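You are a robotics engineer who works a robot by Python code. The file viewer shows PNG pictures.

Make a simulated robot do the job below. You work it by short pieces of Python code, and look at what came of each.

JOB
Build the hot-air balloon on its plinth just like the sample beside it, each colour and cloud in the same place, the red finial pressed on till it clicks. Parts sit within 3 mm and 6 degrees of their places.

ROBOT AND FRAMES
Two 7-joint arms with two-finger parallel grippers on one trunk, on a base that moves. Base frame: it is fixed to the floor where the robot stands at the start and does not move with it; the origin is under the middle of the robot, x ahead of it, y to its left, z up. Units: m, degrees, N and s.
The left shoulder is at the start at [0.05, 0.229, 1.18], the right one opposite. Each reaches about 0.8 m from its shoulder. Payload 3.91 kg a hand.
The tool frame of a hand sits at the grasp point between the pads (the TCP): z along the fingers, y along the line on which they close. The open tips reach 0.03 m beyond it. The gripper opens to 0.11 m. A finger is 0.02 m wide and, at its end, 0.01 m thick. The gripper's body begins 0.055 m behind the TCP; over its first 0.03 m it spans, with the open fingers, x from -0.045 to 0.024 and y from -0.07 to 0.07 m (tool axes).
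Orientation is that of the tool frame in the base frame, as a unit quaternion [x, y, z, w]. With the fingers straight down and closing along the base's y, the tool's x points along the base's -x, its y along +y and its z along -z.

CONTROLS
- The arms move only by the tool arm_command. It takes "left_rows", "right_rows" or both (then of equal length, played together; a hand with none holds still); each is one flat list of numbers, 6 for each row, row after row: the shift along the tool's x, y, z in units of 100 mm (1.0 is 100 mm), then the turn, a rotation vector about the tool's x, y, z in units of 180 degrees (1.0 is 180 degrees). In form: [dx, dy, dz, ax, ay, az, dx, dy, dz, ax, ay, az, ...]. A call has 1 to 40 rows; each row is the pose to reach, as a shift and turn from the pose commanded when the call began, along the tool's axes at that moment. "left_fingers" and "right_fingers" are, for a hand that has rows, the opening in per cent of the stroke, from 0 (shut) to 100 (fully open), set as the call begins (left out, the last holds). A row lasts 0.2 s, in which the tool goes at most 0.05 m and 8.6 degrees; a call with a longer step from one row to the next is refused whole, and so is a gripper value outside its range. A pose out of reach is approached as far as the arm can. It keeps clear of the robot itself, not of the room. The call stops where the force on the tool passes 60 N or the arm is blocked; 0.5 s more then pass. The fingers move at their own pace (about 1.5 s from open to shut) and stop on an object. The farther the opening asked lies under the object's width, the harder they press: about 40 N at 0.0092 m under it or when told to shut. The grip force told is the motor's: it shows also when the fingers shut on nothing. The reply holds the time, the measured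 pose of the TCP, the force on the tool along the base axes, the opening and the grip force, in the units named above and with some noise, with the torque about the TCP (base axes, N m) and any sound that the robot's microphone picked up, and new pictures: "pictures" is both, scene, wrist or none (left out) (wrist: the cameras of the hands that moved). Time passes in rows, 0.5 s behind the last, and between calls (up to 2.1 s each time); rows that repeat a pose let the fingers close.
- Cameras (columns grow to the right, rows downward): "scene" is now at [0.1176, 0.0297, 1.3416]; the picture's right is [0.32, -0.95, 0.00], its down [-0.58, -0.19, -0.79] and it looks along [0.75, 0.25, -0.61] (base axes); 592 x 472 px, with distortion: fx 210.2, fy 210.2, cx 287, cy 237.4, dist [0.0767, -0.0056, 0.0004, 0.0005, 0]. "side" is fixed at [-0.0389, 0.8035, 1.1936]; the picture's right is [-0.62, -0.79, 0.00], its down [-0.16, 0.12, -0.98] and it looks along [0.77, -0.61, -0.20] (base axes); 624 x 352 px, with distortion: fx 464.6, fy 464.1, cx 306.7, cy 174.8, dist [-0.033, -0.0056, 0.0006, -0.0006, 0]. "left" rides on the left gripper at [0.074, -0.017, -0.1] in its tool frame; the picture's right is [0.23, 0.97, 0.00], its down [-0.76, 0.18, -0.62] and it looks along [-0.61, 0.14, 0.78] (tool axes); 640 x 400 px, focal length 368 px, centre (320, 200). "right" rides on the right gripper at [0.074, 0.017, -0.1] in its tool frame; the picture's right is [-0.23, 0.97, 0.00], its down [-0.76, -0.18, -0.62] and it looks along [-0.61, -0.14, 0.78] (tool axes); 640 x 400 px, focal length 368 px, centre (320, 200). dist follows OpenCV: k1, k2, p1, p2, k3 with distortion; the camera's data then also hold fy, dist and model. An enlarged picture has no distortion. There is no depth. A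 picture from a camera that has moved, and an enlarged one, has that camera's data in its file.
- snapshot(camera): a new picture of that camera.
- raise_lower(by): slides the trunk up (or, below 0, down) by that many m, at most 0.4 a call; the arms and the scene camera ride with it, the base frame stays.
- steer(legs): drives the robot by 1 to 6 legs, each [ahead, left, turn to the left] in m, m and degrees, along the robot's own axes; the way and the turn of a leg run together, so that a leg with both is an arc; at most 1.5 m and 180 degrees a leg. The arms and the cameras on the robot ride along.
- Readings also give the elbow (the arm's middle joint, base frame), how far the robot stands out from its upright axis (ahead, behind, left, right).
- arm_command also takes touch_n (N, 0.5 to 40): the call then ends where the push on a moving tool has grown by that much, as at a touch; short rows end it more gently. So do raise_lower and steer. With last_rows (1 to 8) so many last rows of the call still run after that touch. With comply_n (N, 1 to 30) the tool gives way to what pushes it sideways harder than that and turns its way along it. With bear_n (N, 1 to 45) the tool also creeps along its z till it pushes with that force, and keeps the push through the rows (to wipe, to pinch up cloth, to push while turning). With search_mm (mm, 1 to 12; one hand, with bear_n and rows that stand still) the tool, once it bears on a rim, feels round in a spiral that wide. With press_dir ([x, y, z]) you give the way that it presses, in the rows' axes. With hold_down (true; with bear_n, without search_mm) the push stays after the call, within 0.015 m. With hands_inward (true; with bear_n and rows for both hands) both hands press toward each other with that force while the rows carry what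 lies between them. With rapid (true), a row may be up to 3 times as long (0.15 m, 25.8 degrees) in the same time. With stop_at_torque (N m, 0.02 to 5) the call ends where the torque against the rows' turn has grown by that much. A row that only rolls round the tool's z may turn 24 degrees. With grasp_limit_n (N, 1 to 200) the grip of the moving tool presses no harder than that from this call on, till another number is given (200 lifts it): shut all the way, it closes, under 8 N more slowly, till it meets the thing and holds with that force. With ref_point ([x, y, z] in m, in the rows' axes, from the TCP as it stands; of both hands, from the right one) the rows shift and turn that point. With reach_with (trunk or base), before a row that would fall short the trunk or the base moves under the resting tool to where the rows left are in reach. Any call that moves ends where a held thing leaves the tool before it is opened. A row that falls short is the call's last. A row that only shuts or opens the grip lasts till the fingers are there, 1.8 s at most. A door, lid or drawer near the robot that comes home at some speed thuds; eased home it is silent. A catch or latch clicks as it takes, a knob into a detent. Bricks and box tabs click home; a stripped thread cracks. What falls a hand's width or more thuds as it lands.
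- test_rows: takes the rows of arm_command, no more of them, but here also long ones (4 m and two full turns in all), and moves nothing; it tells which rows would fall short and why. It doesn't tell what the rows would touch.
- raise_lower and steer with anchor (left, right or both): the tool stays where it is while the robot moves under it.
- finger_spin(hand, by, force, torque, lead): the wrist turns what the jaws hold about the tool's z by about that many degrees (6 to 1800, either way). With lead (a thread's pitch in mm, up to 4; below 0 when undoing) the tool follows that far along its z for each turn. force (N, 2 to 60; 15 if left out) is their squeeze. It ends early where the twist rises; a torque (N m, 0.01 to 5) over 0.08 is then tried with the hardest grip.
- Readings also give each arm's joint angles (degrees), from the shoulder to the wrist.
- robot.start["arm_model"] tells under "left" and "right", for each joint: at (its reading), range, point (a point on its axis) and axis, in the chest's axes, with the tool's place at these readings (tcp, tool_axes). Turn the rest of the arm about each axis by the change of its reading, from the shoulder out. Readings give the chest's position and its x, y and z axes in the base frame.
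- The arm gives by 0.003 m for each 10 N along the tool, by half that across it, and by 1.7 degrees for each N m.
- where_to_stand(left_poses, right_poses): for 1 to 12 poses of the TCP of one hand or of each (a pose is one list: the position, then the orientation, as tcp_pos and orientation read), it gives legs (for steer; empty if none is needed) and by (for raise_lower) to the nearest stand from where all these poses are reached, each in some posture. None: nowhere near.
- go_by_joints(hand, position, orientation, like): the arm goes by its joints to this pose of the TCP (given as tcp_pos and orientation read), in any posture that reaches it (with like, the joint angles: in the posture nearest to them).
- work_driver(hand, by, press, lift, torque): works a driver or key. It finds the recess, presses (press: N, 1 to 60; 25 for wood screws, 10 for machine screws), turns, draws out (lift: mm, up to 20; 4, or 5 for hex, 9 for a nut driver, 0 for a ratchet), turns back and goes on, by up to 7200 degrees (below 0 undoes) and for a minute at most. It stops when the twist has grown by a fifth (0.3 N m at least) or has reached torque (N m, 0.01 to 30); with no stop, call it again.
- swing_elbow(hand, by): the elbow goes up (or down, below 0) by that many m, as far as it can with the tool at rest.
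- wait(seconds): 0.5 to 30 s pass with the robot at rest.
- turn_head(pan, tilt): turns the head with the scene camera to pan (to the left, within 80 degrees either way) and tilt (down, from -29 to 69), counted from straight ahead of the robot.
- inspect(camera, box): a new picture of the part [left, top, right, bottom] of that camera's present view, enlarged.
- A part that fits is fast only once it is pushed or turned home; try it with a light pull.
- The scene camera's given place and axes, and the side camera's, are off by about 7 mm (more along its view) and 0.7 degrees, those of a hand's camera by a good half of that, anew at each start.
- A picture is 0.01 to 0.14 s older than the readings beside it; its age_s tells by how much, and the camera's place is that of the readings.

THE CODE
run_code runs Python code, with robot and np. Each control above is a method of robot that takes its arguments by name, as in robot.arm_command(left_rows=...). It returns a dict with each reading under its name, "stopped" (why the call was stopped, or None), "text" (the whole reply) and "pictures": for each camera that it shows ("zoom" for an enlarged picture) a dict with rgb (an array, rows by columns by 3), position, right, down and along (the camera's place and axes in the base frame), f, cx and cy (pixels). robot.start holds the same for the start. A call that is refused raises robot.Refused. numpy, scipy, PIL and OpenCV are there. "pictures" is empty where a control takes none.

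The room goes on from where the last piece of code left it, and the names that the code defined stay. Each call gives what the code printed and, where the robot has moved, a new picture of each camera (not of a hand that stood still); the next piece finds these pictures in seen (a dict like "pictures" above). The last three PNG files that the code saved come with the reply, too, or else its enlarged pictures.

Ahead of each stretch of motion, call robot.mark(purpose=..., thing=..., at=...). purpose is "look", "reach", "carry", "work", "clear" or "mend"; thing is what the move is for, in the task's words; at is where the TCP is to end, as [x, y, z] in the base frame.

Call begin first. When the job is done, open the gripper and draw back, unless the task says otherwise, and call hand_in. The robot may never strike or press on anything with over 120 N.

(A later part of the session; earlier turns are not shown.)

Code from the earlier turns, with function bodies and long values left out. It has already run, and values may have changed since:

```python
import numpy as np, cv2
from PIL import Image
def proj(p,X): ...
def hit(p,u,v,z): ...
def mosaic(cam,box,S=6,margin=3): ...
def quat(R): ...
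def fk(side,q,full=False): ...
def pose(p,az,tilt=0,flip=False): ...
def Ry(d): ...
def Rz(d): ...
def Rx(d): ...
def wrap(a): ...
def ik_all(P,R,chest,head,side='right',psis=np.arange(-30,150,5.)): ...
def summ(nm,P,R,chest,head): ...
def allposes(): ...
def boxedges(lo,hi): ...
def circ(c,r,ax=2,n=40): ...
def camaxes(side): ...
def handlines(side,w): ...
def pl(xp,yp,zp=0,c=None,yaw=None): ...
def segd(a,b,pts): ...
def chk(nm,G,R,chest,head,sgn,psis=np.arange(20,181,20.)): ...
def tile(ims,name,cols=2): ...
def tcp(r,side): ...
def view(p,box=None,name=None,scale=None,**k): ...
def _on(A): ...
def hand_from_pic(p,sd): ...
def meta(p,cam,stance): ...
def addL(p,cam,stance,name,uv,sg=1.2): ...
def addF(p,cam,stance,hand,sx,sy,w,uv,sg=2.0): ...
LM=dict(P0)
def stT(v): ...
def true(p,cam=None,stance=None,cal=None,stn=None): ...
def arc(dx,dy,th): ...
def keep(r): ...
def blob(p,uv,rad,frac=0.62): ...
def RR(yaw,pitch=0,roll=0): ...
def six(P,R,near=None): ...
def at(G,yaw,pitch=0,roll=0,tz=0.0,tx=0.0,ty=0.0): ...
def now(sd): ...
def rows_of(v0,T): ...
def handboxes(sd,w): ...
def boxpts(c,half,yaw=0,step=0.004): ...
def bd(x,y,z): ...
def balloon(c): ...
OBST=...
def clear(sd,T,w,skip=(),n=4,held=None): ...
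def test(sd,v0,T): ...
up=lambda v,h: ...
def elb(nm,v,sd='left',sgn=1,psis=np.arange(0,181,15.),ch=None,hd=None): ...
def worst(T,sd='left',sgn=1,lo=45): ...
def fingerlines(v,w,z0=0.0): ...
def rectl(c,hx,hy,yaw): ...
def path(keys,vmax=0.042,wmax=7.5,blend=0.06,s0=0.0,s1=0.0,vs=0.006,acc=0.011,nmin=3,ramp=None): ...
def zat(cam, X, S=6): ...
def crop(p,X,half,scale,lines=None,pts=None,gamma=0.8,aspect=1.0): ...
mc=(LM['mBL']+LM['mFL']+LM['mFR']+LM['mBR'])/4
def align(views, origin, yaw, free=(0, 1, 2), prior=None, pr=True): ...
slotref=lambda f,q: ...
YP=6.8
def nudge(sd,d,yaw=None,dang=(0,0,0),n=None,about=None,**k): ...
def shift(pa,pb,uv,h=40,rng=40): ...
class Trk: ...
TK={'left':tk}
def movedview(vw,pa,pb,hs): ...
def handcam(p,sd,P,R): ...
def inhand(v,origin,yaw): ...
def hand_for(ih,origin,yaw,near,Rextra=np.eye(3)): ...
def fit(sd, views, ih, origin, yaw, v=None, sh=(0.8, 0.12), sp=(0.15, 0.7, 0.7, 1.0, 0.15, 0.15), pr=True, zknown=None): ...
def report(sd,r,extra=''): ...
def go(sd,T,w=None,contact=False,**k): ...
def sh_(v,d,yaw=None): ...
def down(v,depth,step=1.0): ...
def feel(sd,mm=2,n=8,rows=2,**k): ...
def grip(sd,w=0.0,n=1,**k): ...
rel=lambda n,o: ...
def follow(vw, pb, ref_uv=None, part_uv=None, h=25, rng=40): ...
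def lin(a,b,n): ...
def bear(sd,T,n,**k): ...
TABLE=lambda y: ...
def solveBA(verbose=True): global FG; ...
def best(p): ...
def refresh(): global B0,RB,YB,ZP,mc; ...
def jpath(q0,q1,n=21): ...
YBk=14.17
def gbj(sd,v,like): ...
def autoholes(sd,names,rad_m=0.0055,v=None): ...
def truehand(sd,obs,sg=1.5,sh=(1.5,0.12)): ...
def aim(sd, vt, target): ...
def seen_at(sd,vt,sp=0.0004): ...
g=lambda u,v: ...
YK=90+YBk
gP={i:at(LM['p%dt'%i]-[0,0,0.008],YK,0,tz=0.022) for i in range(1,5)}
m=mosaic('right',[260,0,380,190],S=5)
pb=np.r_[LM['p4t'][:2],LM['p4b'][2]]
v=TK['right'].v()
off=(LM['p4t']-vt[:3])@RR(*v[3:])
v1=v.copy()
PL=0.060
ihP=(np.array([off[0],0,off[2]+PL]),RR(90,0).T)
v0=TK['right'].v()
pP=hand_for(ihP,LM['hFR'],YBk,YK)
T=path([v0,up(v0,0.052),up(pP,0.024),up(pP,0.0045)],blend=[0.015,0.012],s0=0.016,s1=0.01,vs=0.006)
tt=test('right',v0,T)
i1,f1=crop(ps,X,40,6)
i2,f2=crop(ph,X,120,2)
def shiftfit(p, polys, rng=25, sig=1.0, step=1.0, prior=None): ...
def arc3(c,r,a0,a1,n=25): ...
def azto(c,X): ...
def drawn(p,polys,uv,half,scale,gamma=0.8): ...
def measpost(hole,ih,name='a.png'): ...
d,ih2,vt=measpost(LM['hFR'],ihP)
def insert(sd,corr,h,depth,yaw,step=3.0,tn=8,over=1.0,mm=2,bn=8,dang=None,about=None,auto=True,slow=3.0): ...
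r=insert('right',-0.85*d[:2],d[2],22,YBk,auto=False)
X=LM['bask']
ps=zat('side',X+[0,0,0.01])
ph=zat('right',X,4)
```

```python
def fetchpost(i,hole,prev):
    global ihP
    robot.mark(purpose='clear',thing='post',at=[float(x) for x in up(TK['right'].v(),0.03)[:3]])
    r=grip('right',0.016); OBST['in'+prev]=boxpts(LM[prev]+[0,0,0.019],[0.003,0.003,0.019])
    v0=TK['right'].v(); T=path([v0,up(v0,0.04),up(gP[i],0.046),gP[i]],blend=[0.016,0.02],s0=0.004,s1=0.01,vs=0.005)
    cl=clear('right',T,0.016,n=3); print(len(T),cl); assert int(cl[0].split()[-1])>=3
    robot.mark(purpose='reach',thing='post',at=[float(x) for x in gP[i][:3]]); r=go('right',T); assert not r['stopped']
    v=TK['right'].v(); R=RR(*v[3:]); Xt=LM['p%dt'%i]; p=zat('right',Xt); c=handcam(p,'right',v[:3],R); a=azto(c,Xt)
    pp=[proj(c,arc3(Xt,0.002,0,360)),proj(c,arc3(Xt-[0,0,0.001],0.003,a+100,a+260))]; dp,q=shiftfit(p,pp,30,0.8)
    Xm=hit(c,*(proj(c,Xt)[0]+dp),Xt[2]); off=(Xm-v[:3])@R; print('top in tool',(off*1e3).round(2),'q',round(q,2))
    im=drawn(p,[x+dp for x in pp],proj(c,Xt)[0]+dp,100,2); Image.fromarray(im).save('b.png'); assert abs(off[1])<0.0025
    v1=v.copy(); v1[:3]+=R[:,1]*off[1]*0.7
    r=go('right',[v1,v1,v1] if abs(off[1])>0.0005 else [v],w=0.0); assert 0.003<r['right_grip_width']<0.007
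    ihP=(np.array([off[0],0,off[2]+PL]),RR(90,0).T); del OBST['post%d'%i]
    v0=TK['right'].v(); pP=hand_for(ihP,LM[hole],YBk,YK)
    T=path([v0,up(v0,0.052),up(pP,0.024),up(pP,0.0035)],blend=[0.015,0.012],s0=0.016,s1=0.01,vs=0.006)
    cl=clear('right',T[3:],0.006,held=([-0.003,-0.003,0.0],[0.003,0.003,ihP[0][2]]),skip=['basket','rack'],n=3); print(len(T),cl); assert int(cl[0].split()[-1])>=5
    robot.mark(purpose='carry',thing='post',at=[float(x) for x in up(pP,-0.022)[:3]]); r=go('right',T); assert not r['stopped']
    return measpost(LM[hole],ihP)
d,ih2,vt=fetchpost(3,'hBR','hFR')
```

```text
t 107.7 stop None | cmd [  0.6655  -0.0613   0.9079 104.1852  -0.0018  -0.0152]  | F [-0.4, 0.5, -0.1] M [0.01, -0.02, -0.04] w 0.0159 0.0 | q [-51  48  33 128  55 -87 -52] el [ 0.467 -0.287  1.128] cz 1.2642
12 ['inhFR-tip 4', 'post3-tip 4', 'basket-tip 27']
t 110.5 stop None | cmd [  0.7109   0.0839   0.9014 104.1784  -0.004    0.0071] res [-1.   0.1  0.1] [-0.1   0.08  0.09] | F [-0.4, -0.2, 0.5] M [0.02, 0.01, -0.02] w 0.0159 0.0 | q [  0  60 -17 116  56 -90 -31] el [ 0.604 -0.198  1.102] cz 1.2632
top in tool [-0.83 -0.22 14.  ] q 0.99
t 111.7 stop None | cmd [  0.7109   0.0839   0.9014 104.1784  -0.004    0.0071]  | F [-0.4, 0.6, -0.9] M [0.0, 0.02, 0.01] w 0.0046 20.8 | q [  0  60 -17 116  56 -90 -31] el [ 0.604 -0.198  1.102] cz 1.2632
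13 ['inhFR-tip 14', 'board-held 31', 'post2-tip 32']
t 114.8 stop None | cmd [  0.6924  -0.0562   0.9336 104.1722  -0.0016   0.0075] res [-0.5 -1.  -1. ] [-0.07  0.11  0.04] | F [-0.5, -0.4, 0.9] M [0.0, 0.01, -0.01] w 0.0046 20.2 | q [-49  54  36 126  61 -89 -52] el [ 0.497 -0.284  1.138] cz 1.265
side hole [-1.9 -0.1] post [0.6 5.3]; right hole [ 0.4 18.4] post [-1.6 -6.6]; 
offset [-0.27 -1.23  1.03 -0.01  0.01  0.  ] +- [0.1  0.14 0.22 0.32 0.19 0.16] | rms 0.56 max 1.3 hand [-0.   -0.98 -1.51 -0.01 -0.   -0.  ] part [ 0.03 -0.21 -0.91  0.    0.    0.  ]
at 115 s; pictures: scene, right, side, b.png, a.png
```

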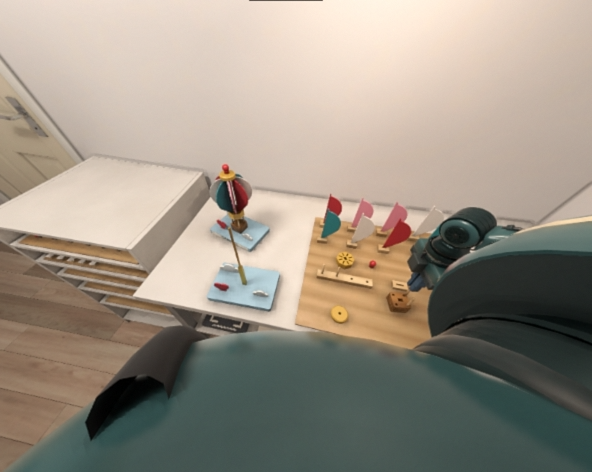

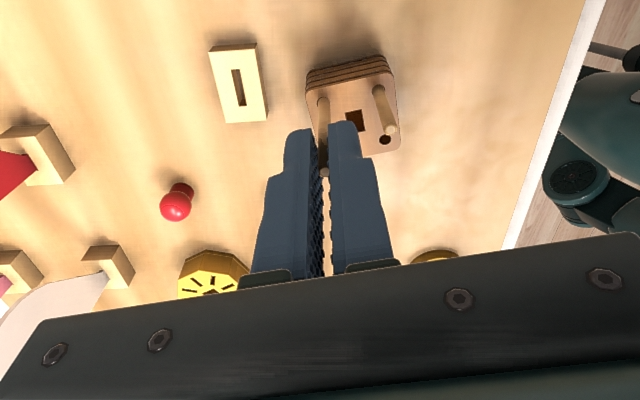

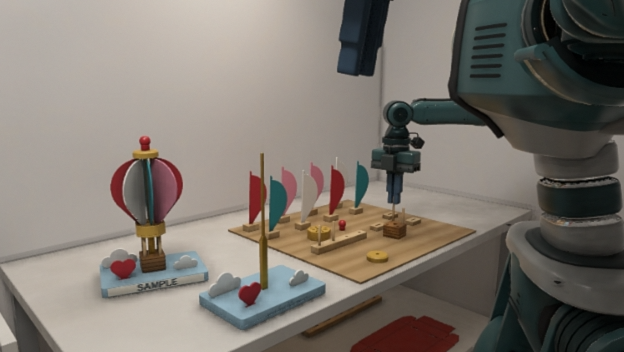

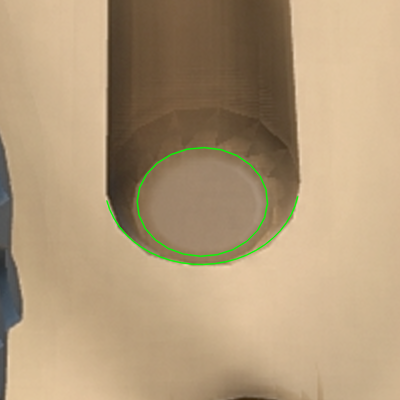

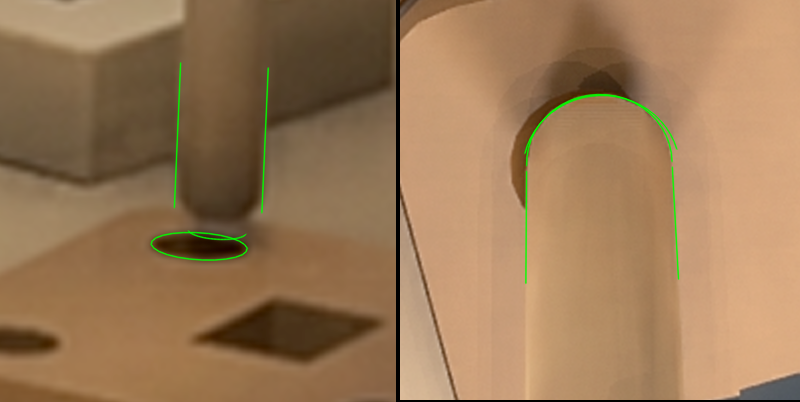

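```python
def shiftfit(p,polys,rng=25,sig=1.0,step=1.0,prior=None,dark=None):
    # dark: per line, a pixel on its darker side (or None for any contrast)
    I=np.log(np.asarray(p['rgb']).astype(np.float32)+20); I=cv2.GaussianBlur(I,(0,0),sig); gx=cv2.Sobel(I,cv2.CV_32F,1,0,ksize=3); gy=cv2.Sobel(I,cv2.CV_32F,0,1,ksize=3)
    P=[];N=[];S_=[]
    for i,q in enumerate(polys):
        q=np.array(q); sl=np.r_[0,np.cumsum(np.linalg.norm(np.diff(q,axis=0),axis=1))]; u=np.linspace(0,sl[-1],max(3,int(sl[-1]/1.5)))
        a=np.c_[np.interp(u,sl,q[:,0]),np.interp(u,sl,q[:,1])]; t=np.gradient(a,axis=0); t/=np.linalg.norm(t,axis=1)[:,None]; n=np.c_[-t[:,1],t[:,0]]
        dk=None if dark is None else dark[i]
        if dk is not None: n*=np.sign(((a-dk)*n).sum(1))[:,None]
        P.append(a); N.append(n); S_.append(np.full(len(a),dk is not None))
    P=np.vstack(P); N=np.vstack(N).astype(np.float32); S_=np.concatenate(S_)
    def score(D):
        mx=(P[None,:,0]+D[:,:1]).astype(np.float32); my=(P[None,:,1]+D[:,1:]).astype(np.float32)
        a=cv2.remap(gx,mx,my,cv2.INTER_LINEAR)*N[None,:,:1]+cv2.remap(gy,mx,my,cv2.INTER_LINEAR)*N[None,:,1:]
        return np.sqrt(np.where(S_[None],np.maximum(0,a.sum(2)/1.732),np.linalg.norm(a,axis=2))+0.02).mean(1)
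    g=np.arange(-rng,rng+.01,step); D=np.array(np.meshgrid(g,g)).reshape(2,-1).T+(0 if prior is None else prior); d=D[score(D).argmax()]
    g=np.arange(-step,step+.001,step/10); D=d+np.array(np.meshgrid(g,g)).reshape(2,-1).T; s_=score(D); return D[s_.argmax()],float(s_.max())
def measpost(hole,ih,name='a.png'):
    v=TK['right'].v(); R=RR(*v[3:]); E=v[:3]+R@ih[0]; Xh=np.array(hole); views=[]; ims=[]
    for cam in ['side','right']:
        p=zat(cam,Xh+[0,0,0.002]); c=handcam(p,'right',v[:3],R) if cam=='right' else true(p); a=azto(c,Xh); uh=proj(c,Xh)[0]; ue=proj(c,E+[0,0,0.005])[0]
        if cam=='right':
            hp=[proj(c,arc3(Xh,0.0033,a-130,a+130))]; pp=[proj(c,arc3(E+[0,0,0.001],0.003,a-90,a+90))]; dk=[None]*3
        else:
            hp=[proj(c,arc3(Xh,0.0033,0,360))]; pp=[proj(c,arc3(E,0.002,a-80,a+80))]*3; dk=[ue]*5
        for sg in (1,-1):
            e=0.003*np.array([np.cos(np.radians(a+90*sg)),np.sin(np.radians(a+90*sg)),0]); pp.append(proj(c,[E+e+[0,0,0.0015],E+e+[0,0,0.008]]))
        rg=30 if cam=='right' else 5
        dp,_=shiftfit(p,pp,rg if cam=='side' else 15,0.8,dark=dk); dh,_=shiftfit(p,hp,rg,0.8,dark=[uh])
        views.append((p,[((0,0,0),uh+dh)],[((0,0,1),proj(c,E+[0,0,0.001])[0]+dp)],1.0 if cam=='right' else 0.5))
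        ims.append(drawn(p,[q+dh for q in hp]+[q+dp for q in pp],proj(c,Xh+[0,0,0.003])[0]+dh,*((100,2) if cam=='right' else (33.4,6))))
        print(cam,'hole',dh.round(1),'post',dp.round(1),end='; ')
    print(); tile(ims,name)
    return fit('right',views,ih,Xh,YBk,sh=(1.2,0.12),sp=(0.15,0.6,1.0,0.3,0.15,0.1))
d,ih2,vt=measpost(LM['hBR'],ihP)
```

```text
side hole [-1.7 -0. ] post [0.7 2.4]; right hole [-4.8 14.1] post [-1.6 -6.5]; 
offset [-0.62 -1.23  2.24 -0.01  0.02  0.  ] +- [0.11 0.16 0.27 0.32 0.19 0.16] | rms 0.28 max 0.8 hand [-0.38 -0.93 -0.7  -0.01  0.01  0.  ] part [ 0.04 -0.36 -0.5   0.    0.   -0.  ]
at 115 s; pictures: a.png
```

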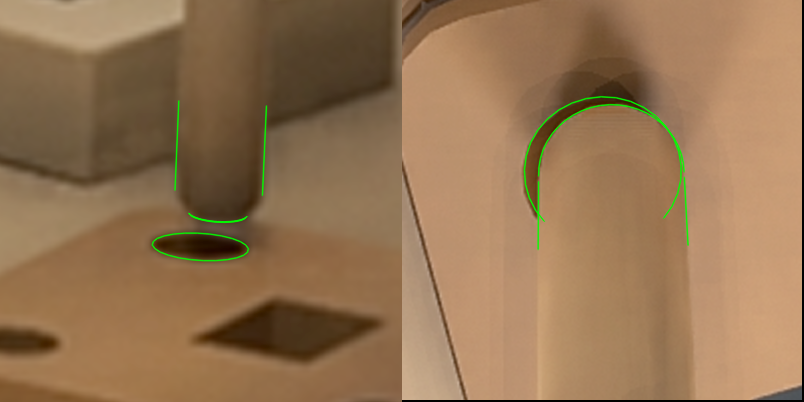

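```python
r=insert('right',-0.75*d[:2],d[2],21.5,YBk,auto=False,over=0.3)
if not r['stopped'] or TK['right'].v()[2]<0.912:
    d,ih2,vt=fetchpost(2,'hFL','hBR')
```

```text
t 117.5 stop None | cmd [  0.6927  -0.0552   0.9096 104.1783  -0.0097   0.0123] res [0.1 0.2 0.3] [-0.17  0.04  0.11] | F [-0.1, 0.5, -0.5] M [0.01, -0.02, -0.02] w 0.0046 20.8 | q [-48  54  31 123  58 -85 -51] el [ 0.498 -0.28   1.138] cz 1.265
went down 24.0 of 23.7
t 118.0 stop None | cmd [  0.6927  -0.0552   0.9096 104.1783  -0.0097   0.0123]  | F [-0.3, -0.4, -0.2] M [-0.02, 0.0, -0.01] w 0.0157 0.1 | q [-48  54  31 123  58 -85 -51] el [ 0.498 -0.28   1.138] cz 1.265
13 ['inhBR-tip 4', 'post2-tip 4', 'inhFR-tip 6']
t 121.0 stop None | cmd [  0.7069   0.1287   0.9015 104.1736   0.0002   0.0068] res [0.2 0.8 0.7] [-0.07  0.12  0.07] | F [-0.1, 0.2, -0.3] M [0.02, 0.03, 0.0] w 0.0157 0.1 | q [ 11  53 -25 113  53 -95 -29] el [ 0.616 -0.159  1.076] cz 1.2648
top in tool [ 0.25  1.16 14.03] q 0.95
t 122.3 stop None | cmd [  0.706    0.1285   0.9015 104.1766   0.0008   0.0122] res [-0.2 -0.4  1. ] [-0.06  0.1   0.05] | F [-0.2, -0.3, 0.0] M [-0.01, -0.01, 0.01] w 0.0052 20.3 | q [ 11  53 -25 114  52 -95 -29] el [ 0.616 -0.158  1.077] cz 1.2648
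14 ['inhFR-tip 17', 'inhBR-tip 21', 'board-held 30']
t 125.5 stop None | cmd [  0.6582  -0.0348   0.9338 104.1752  -0.002    0.0041] res [ 0.2 -0.9  1.3] [-0.06  0.05  0.1 ] | F [-0.1, -0.1, 0.0] M [0.03, -0.02, 0.0] w 0.0052 21.0 | q [-48  52  32 132  57 -91 -46] el [ 0.486 -0.282  1.128] cz 1.265
side hole [-1.1 -0.3] post [0.3 4.2]; right hole [-6.4  9.3] post [ 1.2 -0. ]; 
offset [-0.65 -0.    1.89 -0.01  0.01  0.01] +- [0.11 0.15 0.26 0.32 0.19 0.16] | rms 0.28 max 0.9 hand [-0.53 -0.34 -1.13 -0.    0.01  0.  ] part [-0.04  0.25 -0.55 -0.   -0.   -0.  ]
at 126 s; pictures: scene, right, side, b.png, a.png
```

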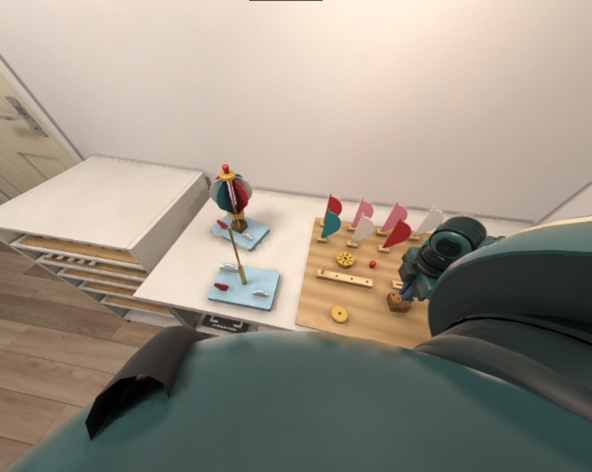

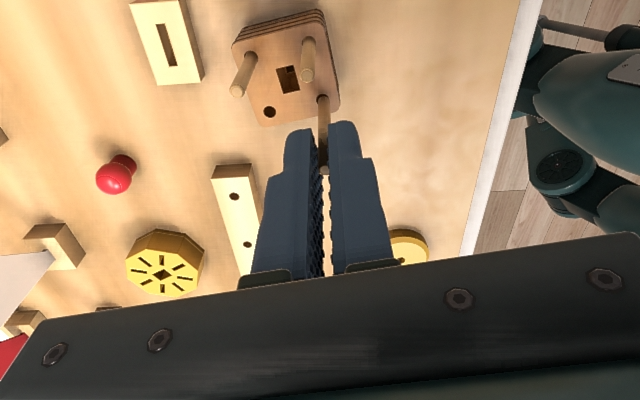

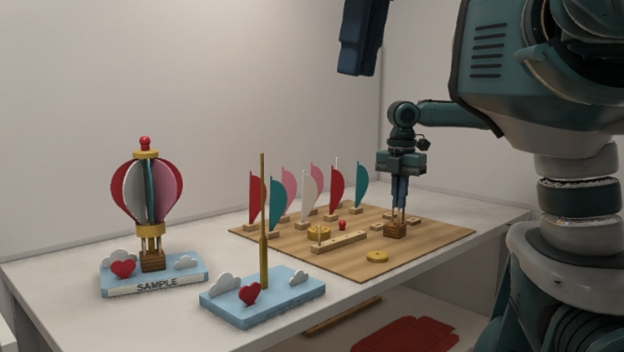

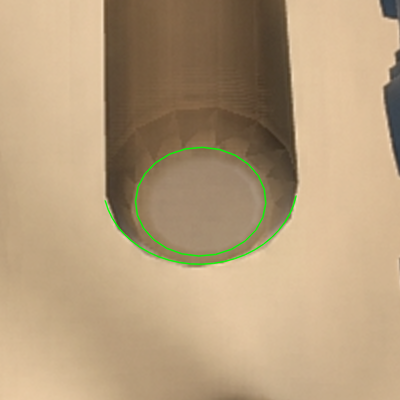

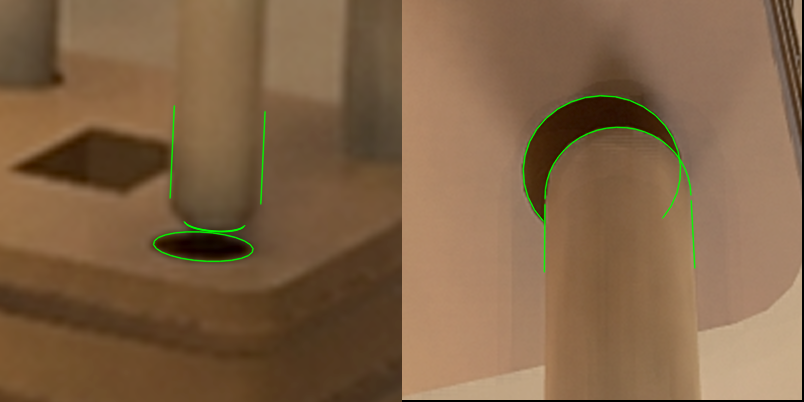

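```python
r=insert('right',[0.5,0.2],2.5,21.5,YBk,auto=False,over=0.3)
if not r['stopped'] or TK['right'].v()[2]<0.912:
    d,ih2,vt=fetchpost(1,'hBL','hFL')
```

```text
t 128.2 stop None | cmd [  0.6587  -0.0345   0.9095 104.1789  -0.0056   0.0049] res [ 0.4 -0.2  1.4] [-0.08 -0.01  0.08] | F [1.3, -0.2, 1.5] M [0.02, -0.09, -0.02] w 0.0052 20.7 | q [-47  52  27 130  54 -87 -46] el [ 0.489 -0.282  1.126] cz 1.265
went down 24.3 of 24.0
t 128.8 stop None | cmd [  0.6587  -0.0345   0.9095 104.1789  -0.0056   0.0049]  | F [-0.7, -0.1, 0.8] M [-0.02, 0.01, 0.03] w 0.0156 0.1 | q [-47  51  27 130  54 -87 -46] el [ 0.489 -0.282  1.126] cz 1.265
14 ['inhFL-tip 4', 'post1-tip 4', 'inhFR-tip 15']
t 132.0 stop None | cmd [  0.7027   0.1734   0.9013 104.1729  -0.0038   0.    ] res [ 0.2 -0.8 -0.9] [-0.03 -0.02  0.08] | F [0.3, -0.2, -0.2] M [-0.01, -0.03, -0.02] w 0.0156 0.0 | q [ 19  47 -32 110  50 -98 -26] el [ 0.627 -0.116  1.063] cz 1.2643
top in tool [-0.79  0.1  13.95] q 0.86
t 133.3 stop None | cmd [  0.7027   0.1734   0.9013 104.1729  -0.0038   0.    ]  | F [-0.3, 0.8, -0.6] M [0.02, 0.01, 0.0] w 0.005 20.7 | q [ 20  47 -32 110  50 -98 -26] el [ 0.627 -0.116  1.063] cz 1.2643
14 ['inhFL-tip 14', 'inhBR-tip 16', 'inhFR-tip 20']
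t 136.5 stop None | cmd [  0.6856  -0.029    0.9336 104.1749  -0.0058   0.0017] res [-0.3 -0.3 -0.9] [-0.16  0.01  0.12] | F [0.0, 0.6, -1.0] M [-0.03, 0.0, 0.01] w 0.005 20.8 | q [ -8 109 -40 127  75 -41 -24] el [ 0.634 -0.215  1.352] cz 1.2665
side hole [-2.3 -0.4] post [-0.1  3.7]; right hole [-9.5 10.1] post [-0.7 -5.1]; 
offset [-0.89 -0.44  1.82 -0.01  0.01  0.  ] +- [0.11 0.15 0.26 0.32 0.19 0.16] | rms 0.28 max 0.8 hand [-0.78 -0.47 -0.97 -0.01  0.01  0.  ] part [ 0.01 -0.15 -0.67  0.    0.   -0.  ]
at 136 s; pictures: scene, right, side, b.png, a.png
```

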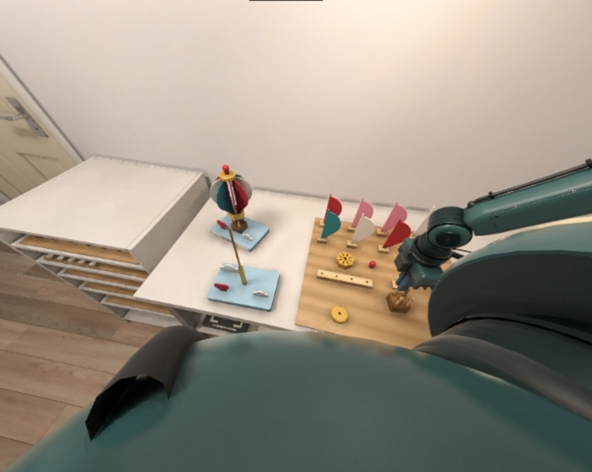

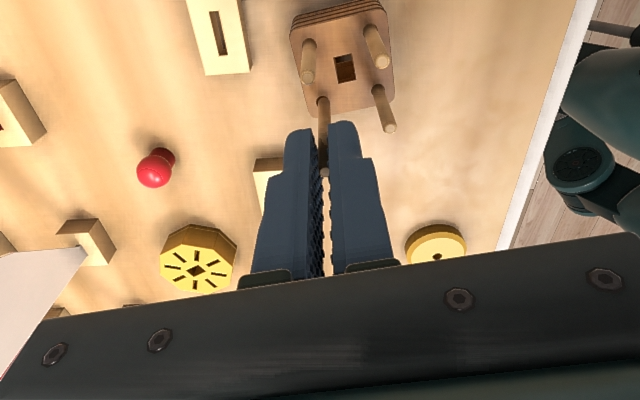

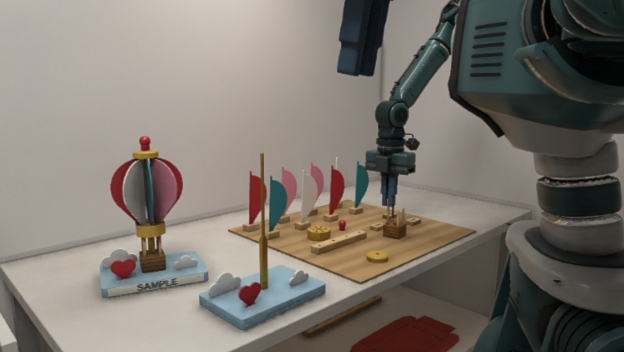

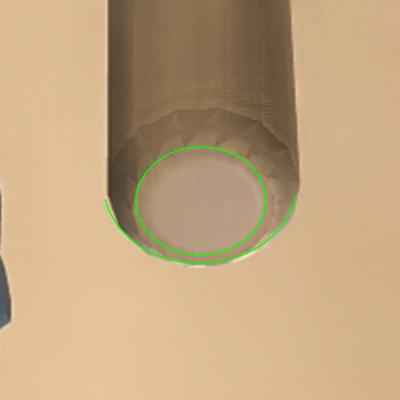

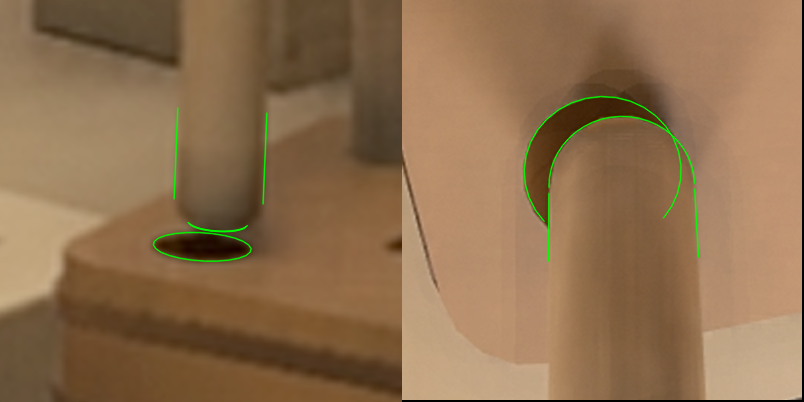

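```python
r=insert('right',[0.7,0.5],2.2,21.5,YBk,auto=False,over=0.3)
robot.mark(purpose='clear',thing='post',at=[float(x) for x in up(TK['right'].v(),0.03)[:3]])
if not r['stopped'] or TK['right'].v()[2]<0.912: r=grip('right',0.016)
OBST['inhBL']=boxpts(LM['hBL']+[0,0,0.019],[0.003,0.003,0.019])
bk0=LM['bask']-[0,0,0.0316]
gK=at(bk0+[0,0,0.019],YK,42,tz=0.022)
WK=0.062
print(clear('right',gK,WK,n=6))
pK=at(pl(0,0,0.019),90+YP,42,tz=0.022); print(clear('right',[up(pK,h) for h in np.arange(0,0.26,0.01)],0.043,n=6),clear('right',pK,0.056,n=6))
v0=TK['right'].v(); back=lambda v,d:np.r_[v[:3]-RR(*v[3:])[:,2]*d,v[3:]]
T=path([v0,up(v0,0.04),back(gK,0.06)+[0,0,0.025,0,0,0],back(gK,0.03)],blend=[0.015,0.03],s0=0.004,s1=0.005); print(len(T),clear('right',T[:5],0.016),clear('right',T[5:],WK)); print(test('right',v0,T))
```

```text
t 139.1 stop None | cmd [  0.6861  -0.0283   0.9096 104.1794  -0.0104   0.0027] res [ 0.4  0.2 -0.9] [-0.13 -0.01  0.11] | F [0.0, -0.1, 0.7] M [-0.01, 0.01, 0.0] w 0.005 20.2 | q [-10 104 -39 124  71 -43 -23] el [ 0.636 -0.221  1.322] cz 1.2665
went down 24.0 of 23.7
t 139.7 stop None | cmd [  0.6861  -0.0283   0.9096 104.1794  -0.0104   0.0027]  | F [0.0, 0.7, -0.6] M [-0.01, 0.03, 0.02] w 0.0158 0.1 | q [-10 104 -39 124  71 -43 -23] el [ 0.636 -0.221  1.322] cz 1.2665
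['board-tip 8', 'holderh-tip 8', 'basket-finger 9', 'inhBR-tip 13', 'inhFR-tip 13', 'inhFL-tip 15']
['plinth-tip 8', 'smallP-finger 10', 'bigP-tip 12', 'mast-tip 17', 'heartP-tip 20', 'board-cam 63'] ['plinth-tip 8', 'smallP-finger 10', 'bigP-tip 12', 'heartP-tip 20', 'mast-tip 23', 'board-cam 63']
13 ['inhBL-tip 4', 'inhFL-tip 6', 'inhBR-tip 15', 'inhFR-tip 16'] ['basket-tip 9', 'inhBR-tip 13', 'inhFR-tip 13', 'holderh-tip 18']
every row is in reach
at 140 s; pictures: scene, right, side
```

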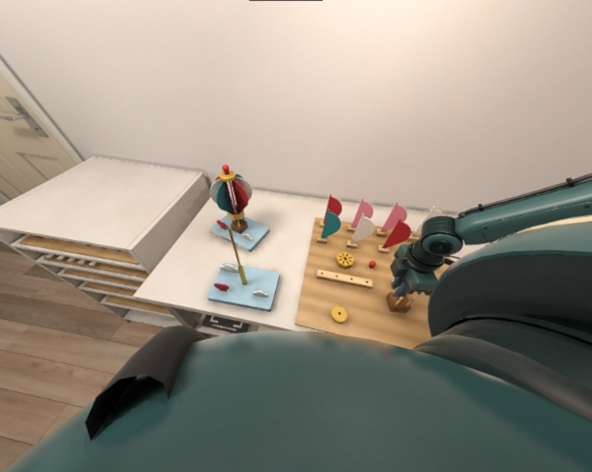

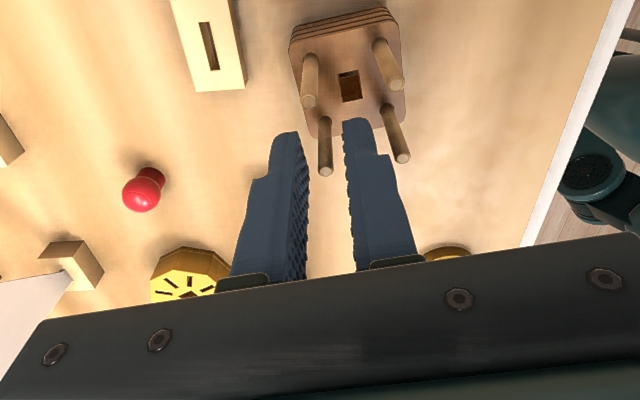

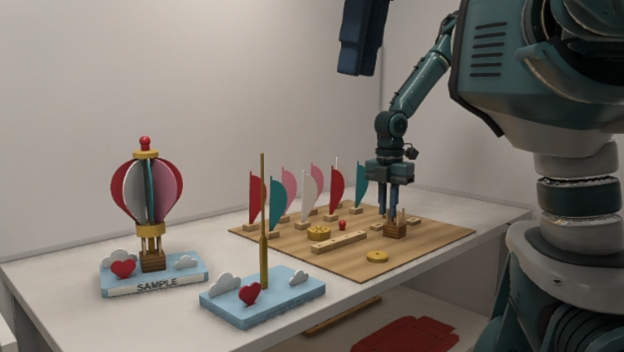

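```python
gK=at(bk0+[0,0,0.0205],YK,42,tz=0.022)
v0=TK['right'].v(); r=go('right',path([v0,up(v0,0.027)],acc=0.008))
robot.mark(purpose='reach',thing='basket',at=[float(x) for x in gK[:3]])
v0=TK['right'].v(); T=path([v0,back(gK,0.075)+[0,0,0.025,0,0,0],back(gK,0.035),gK],blend=[0.03,0.015],s1=0.012,vs=0.006)
print(len(T),clear('right',T[:5],0.016,n=2),clear('right',T[:5],0.04,n=2),clear('right',T[3:],WK)); tt=test('right',v0,T); print(tt)
if 'every row' in tt: r=go('right',T,w=WK)
v=TK['right'].v(); m=mosaic('right',[200,0,440,250],S=4); m['stance']=2; c=handcam(m,'right',v[:3],RR(*v[3:]))
view(m,name='a.png',scale=0.9,lines=[proj(c,l) for l in [rectl(LM['bask'],0.0045,0.0065,YBk),rectl(LM['bask'],0.021,0.021,YBk),rectl(bk0,0.021,0.021,YBk)]+[circ(LM[n],0.0033) for n in ['hFL','hFR','hBL','hBR']]],gamma=0.8,grid=100)
```

```text
t 141.2 stop None | cmd [  0.6862  -0.0283   0.9366 104.1812  -0.0158   0.0028] res [ 0.8  0.2 -0.2] [-0.14 -0.04  0.04] | F [-0.3, -0.1, -0.4] M [0.02, 0.0, -0.01] w 0.0158 0.0 | q [ -7 110 -40 127  76 -41 -24] el [ 0.634 -0.217  1.357] cz 1.2665
14 ['inhBR-tip 13', 'inhFR-tip 13'] ['inhFL-tip 12', 'inhFR-tip 13'] ['holderh-tip 8', 'board-tip 9', 'basket-tip 9', 'inhFR-tip 13']
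every row is in reach
t 144.3 stop None | cmd [  0.6788  -0.0594   0.8614 104.1662  42.0033  -0.0061] res [-0.6  0.2  0. ] [ 0.12 -0.1  -0.21] | F [0.2, -0.5, 0.3] M [-0.02, 0.02, 0.01] w 0.0622 0.0 | q [  69  100 -130   98  165  -36 -134] el [ 0.594 -0.27   1.264] cz 1.2631
at 144 s; pictures: scene, right, side, a.png
```

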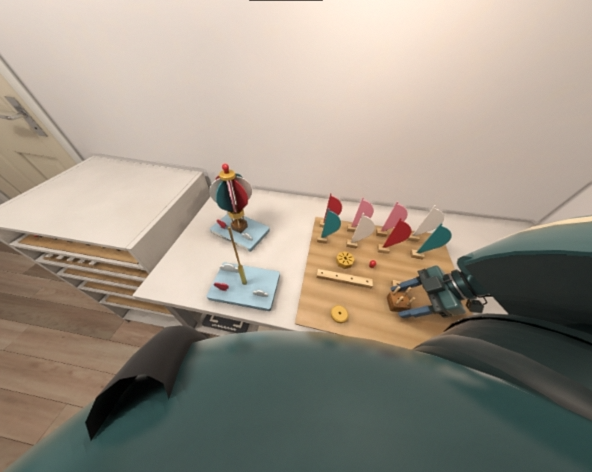

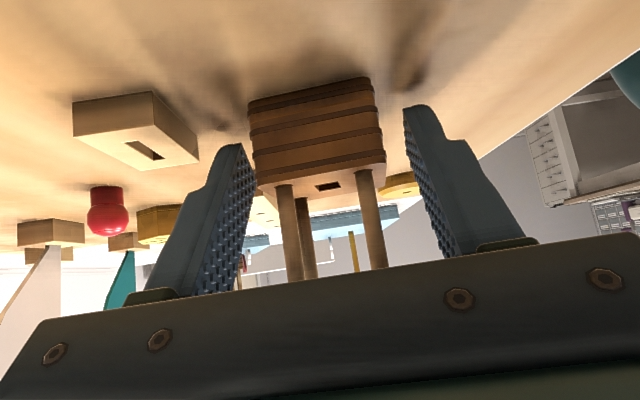

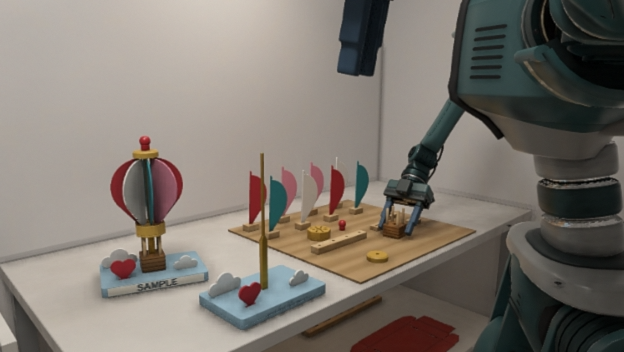

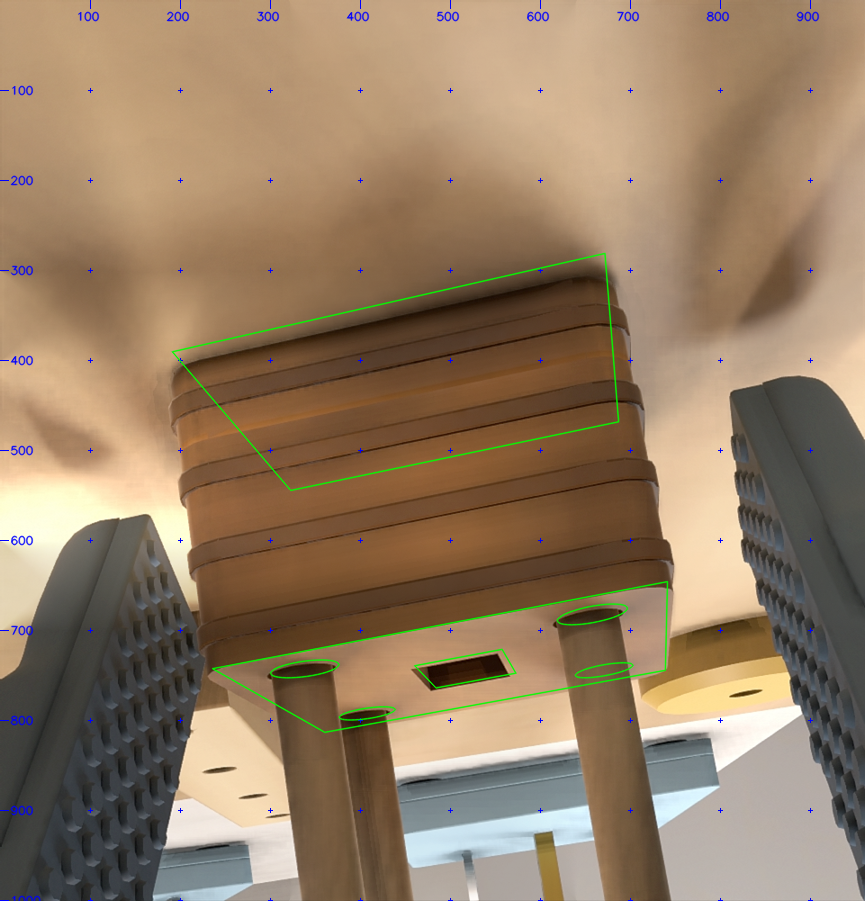

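```python
r=grip('right',0.0,grasp_limit_n=20)
v=TK['right'].v(); pk=zat('right',LM['bask'],5); c=handcam(pk,'right',v[:3],RR(*v[3:]))
hl=[proj(c,rectl(LM['bask'],0.0045,0.0065,YBk))]; dh,q=shiftfit(pk,hl,25,0.8,dark=[proj(c,LM['bask'])[0]]); print(dh,q)
view(pk,name='a.png',scale=1,lines=[hl[0]+dh],gamma=0.8,grid=0)
ihK=inhand(v,bk0,YBk); print(ihK[0]); ihK[0][1]=0; ihK=(ihK[0],RR(90,42).T)
for k in ['basket','inhFR','inhFL','inhBR','inhBL']: OBST.pop(k,None)
mt=np.r_[mc[:2],LM['mtop'][2]]
hK=hand_for(ihK,mt+[0,0,0.006],YP,97); v0=TK['right'].v()
T=path([v0,up(v0,0.07),up(hK,0.025)+[0.02,-0.11,0,0,0,0],up(hK,0.02),hK],blend=[0.05,0.08,0.015],s0=0.004,s1=0.008,vs=0.005,vmax=0.035,acc=0.008)
print(len(T),clear('right',T[3:],0.044,held=([-0.045,-0.023,-0.03],[0.035,0.023,0.055]))); print(test('right',v0,T))
Tall=np.vstack([T[::2],[up(hK,-h) for h in np.linspace(0.02,0.246,8)]]); print(test('right',v0,Tall))
```

```text
t 145.7 stop None | cmd [  0.6788  -0.0594   0.8614 104.1662  42.0033  -0.0061]  | F [-0.5, 0.2, 0.0] M [0.0, 0.01, 0.01] w 0.0435 19.1 | q [  69  100 -130   98  165  -36 -134] el [ 0.594 -0.27   1.264] cz 1.2631
[0.5 5.1] 2.2548635005950928
[ 0.0137 -0.      0.0372]
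24 ['mast-held 0', 'board-held 23', 'holderh-held 30', 'rack-held 49']
every row is in reach
every row is in reach
at 146 s; pictures: scene, right, side, a.png
```

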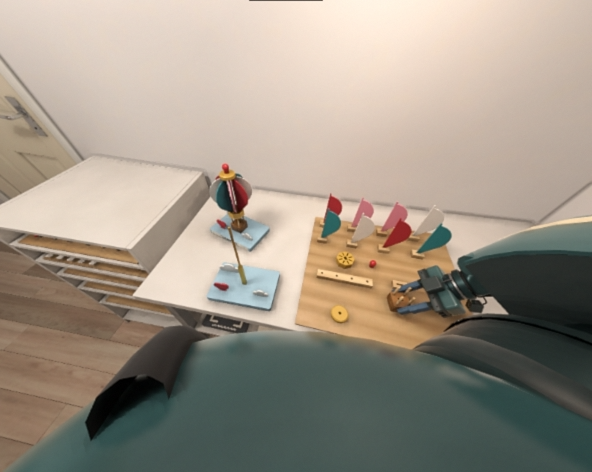

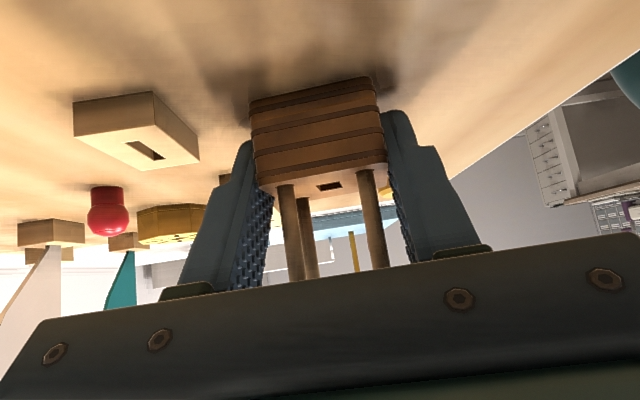

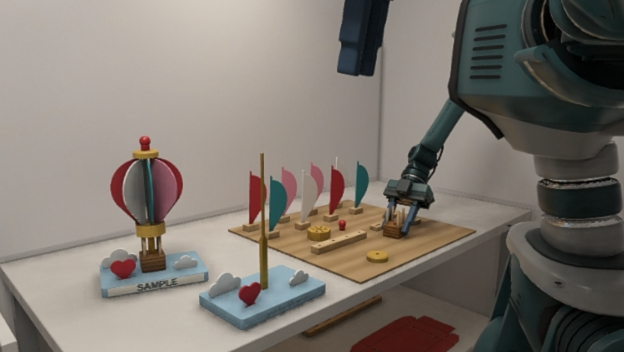

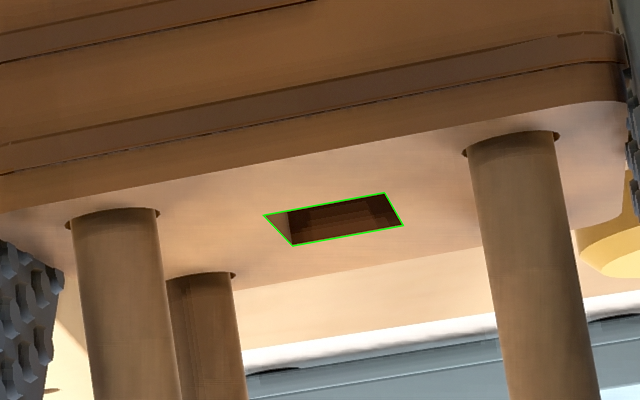

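```python
Bt=np.array([t[:3]+RR(*t[3:])@ihK[0] for t in T]); dd=np.linalg.norm(Bt[:,:2]-mt[:2],axis=1); print(np.c_[dd,Bt[:,2]-mt[2]][-10:].round(3).T)
assert (Bt[dd<0.06,2]-mt[2]).min()>0.005
robot.mark(purpose='carry',thing='basket',at=[float(x) for x in hand_for(ihK,mc,YP,97)[:3]])
r=go('right',T)
X=mt+[0,0,0.012]; ps=zat('side',X); ph=zat('right',X,3); pl_=zat('left',X); pc=zat('scene',X)
v=TK['right'].v(); R=RR(*v[3:]); E=v[:3]+R@ihK[0]
def basketlines(E,yaw): return [rectl(E+[0,0,0.0316],0.0045,0.0065,yaw),rectl(E+[0,0,0.0316],0.022,0.022,yaw),rectl(E,0.022,0.022,yaw)]
L=basketlines(E,YP)+[circ(mt,0.002),circ(mt-[0,0,0.001],0.003)]
c=handcam(ph,'right',v[:3],R)
tile([crop(ps,X+[0,0,0.008],150,1.5,L)[0],crop(pc,X+[0,0,0.008],150,1.5,L)[0],view(ph,scale=1,lines=[proj(c,l) for l in L],grid=0,gamma=0.8)],'a.png',cols=3)
```

```text
[[0.144 0.113 0.081 0.053 0.03  0.013 0.002 0.    0.    0.   ]
 [0.007 0.02  0.027 0.028 0.027 0.026 0.021 0.014 0.009 0.006]]
t 150.8 stop None | cmd [ 0.5979  0.3745  1.122  96.7955 41.9987 -0.006 ] res [2.2 0.7 0.1] [ 0.01 -0.28  0.06] | F [0.0, 0.4, -0.4] M [-0.03, -0.01, -0.01] w 0.0435 19.2 | q [ 63  44 -60 123  67 -69  17] el [ 0.71  -0.021  1.168] cz 1.2671
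at 151 s; pictures: scene, right, side, a.png
```

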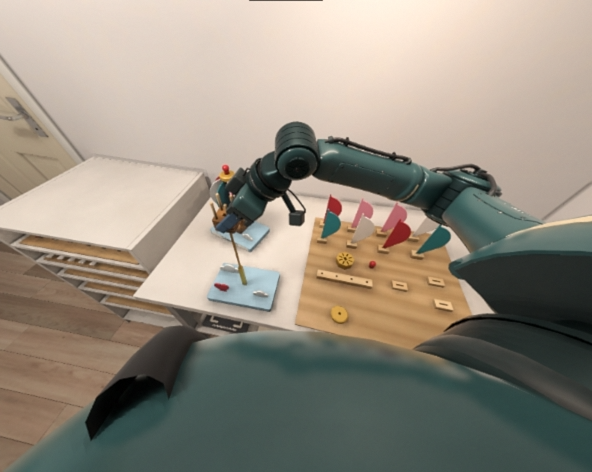

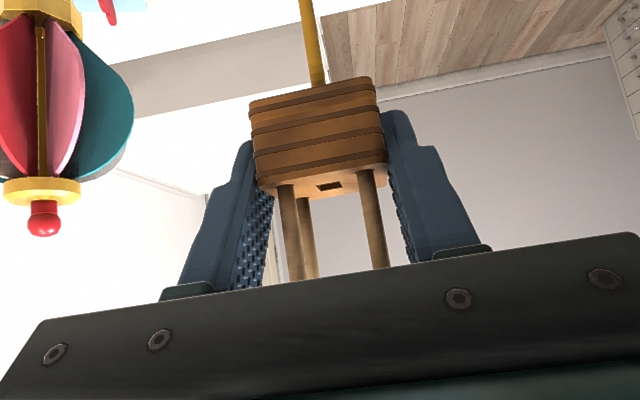

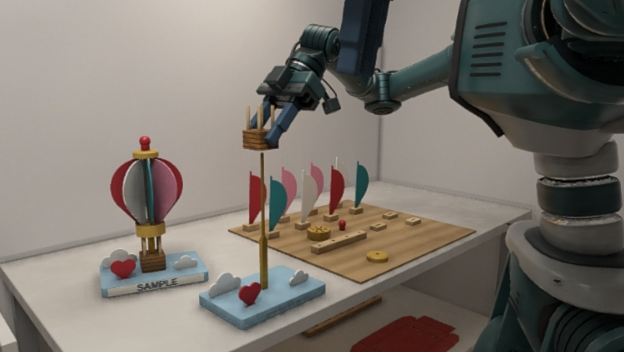

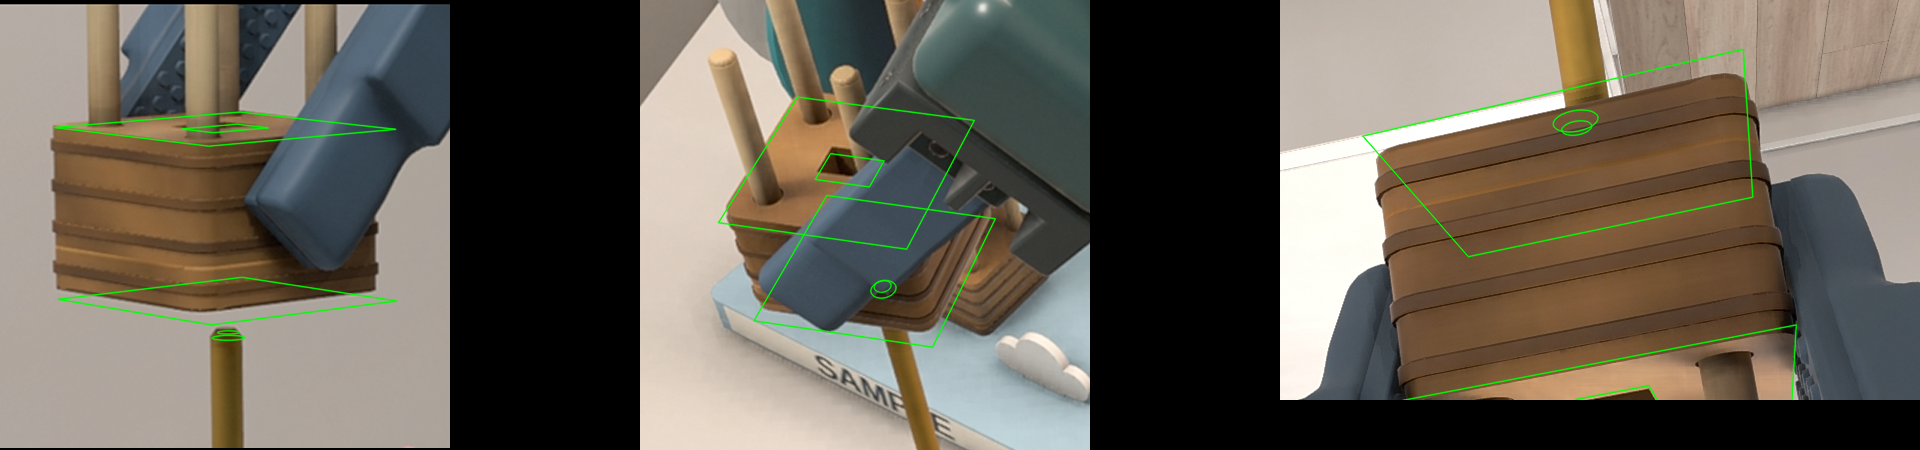

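```python
v0=TK['right'].v(); v1=sh_(v0,[-1.4,-1.0,-3.0])
T=lin(v0,v1,2)+down(v1,6,2.0); T+=down(T[-1],130,5.0); T+=down(T[-1],6,2.0); print(len(T))
r=go('right',T,touch_n=5)
v=TK['right'].v(); R=RR(*v[3:]); E=v[:3]+R@ihK[0]; print((E-mc)@Rz(YP)*1e3)
X=pl(0,0,0.105); ps=zat('side',X); ph=zat('right',X,3); pl_=zat('left',X)
mastL=[rectl(pl(0,0,0.088),0.004,0.006,YP),circ(pl(0,0,0.098),0.003)]
c=handcam(ph,'right',v[:3],R); i1,f1=crop(ps,X,150,2); i2,f2=crop(pl_,X,150,2)
tile([i1,i2],'a.png'); view(ph,name='b.png',scale=1.5,lines=[proj(c,l) for l in mastL],grid=0,gamma=0.8)
```

```text
34
t 158.0 stop None | cmd [ 0.5967  0.3734  0.977  96.802  41.9975 -0.0206] res [ 1.4  1.1 -0.1] [ 0.03 -0.32  0.11] | F [0.0, -0.6, 0.0] M [0.0, 0.02, 0.01] w 0.0435 19.3 | q [ 48  44 -69 116  50 -52  13] el [ 0.684 -0.044  1.11 ] cz 1.2639
[ -1.1916  -0.9349 100.4306]
at 158 s; pictures: scene, right, side, a.png, b.png
```

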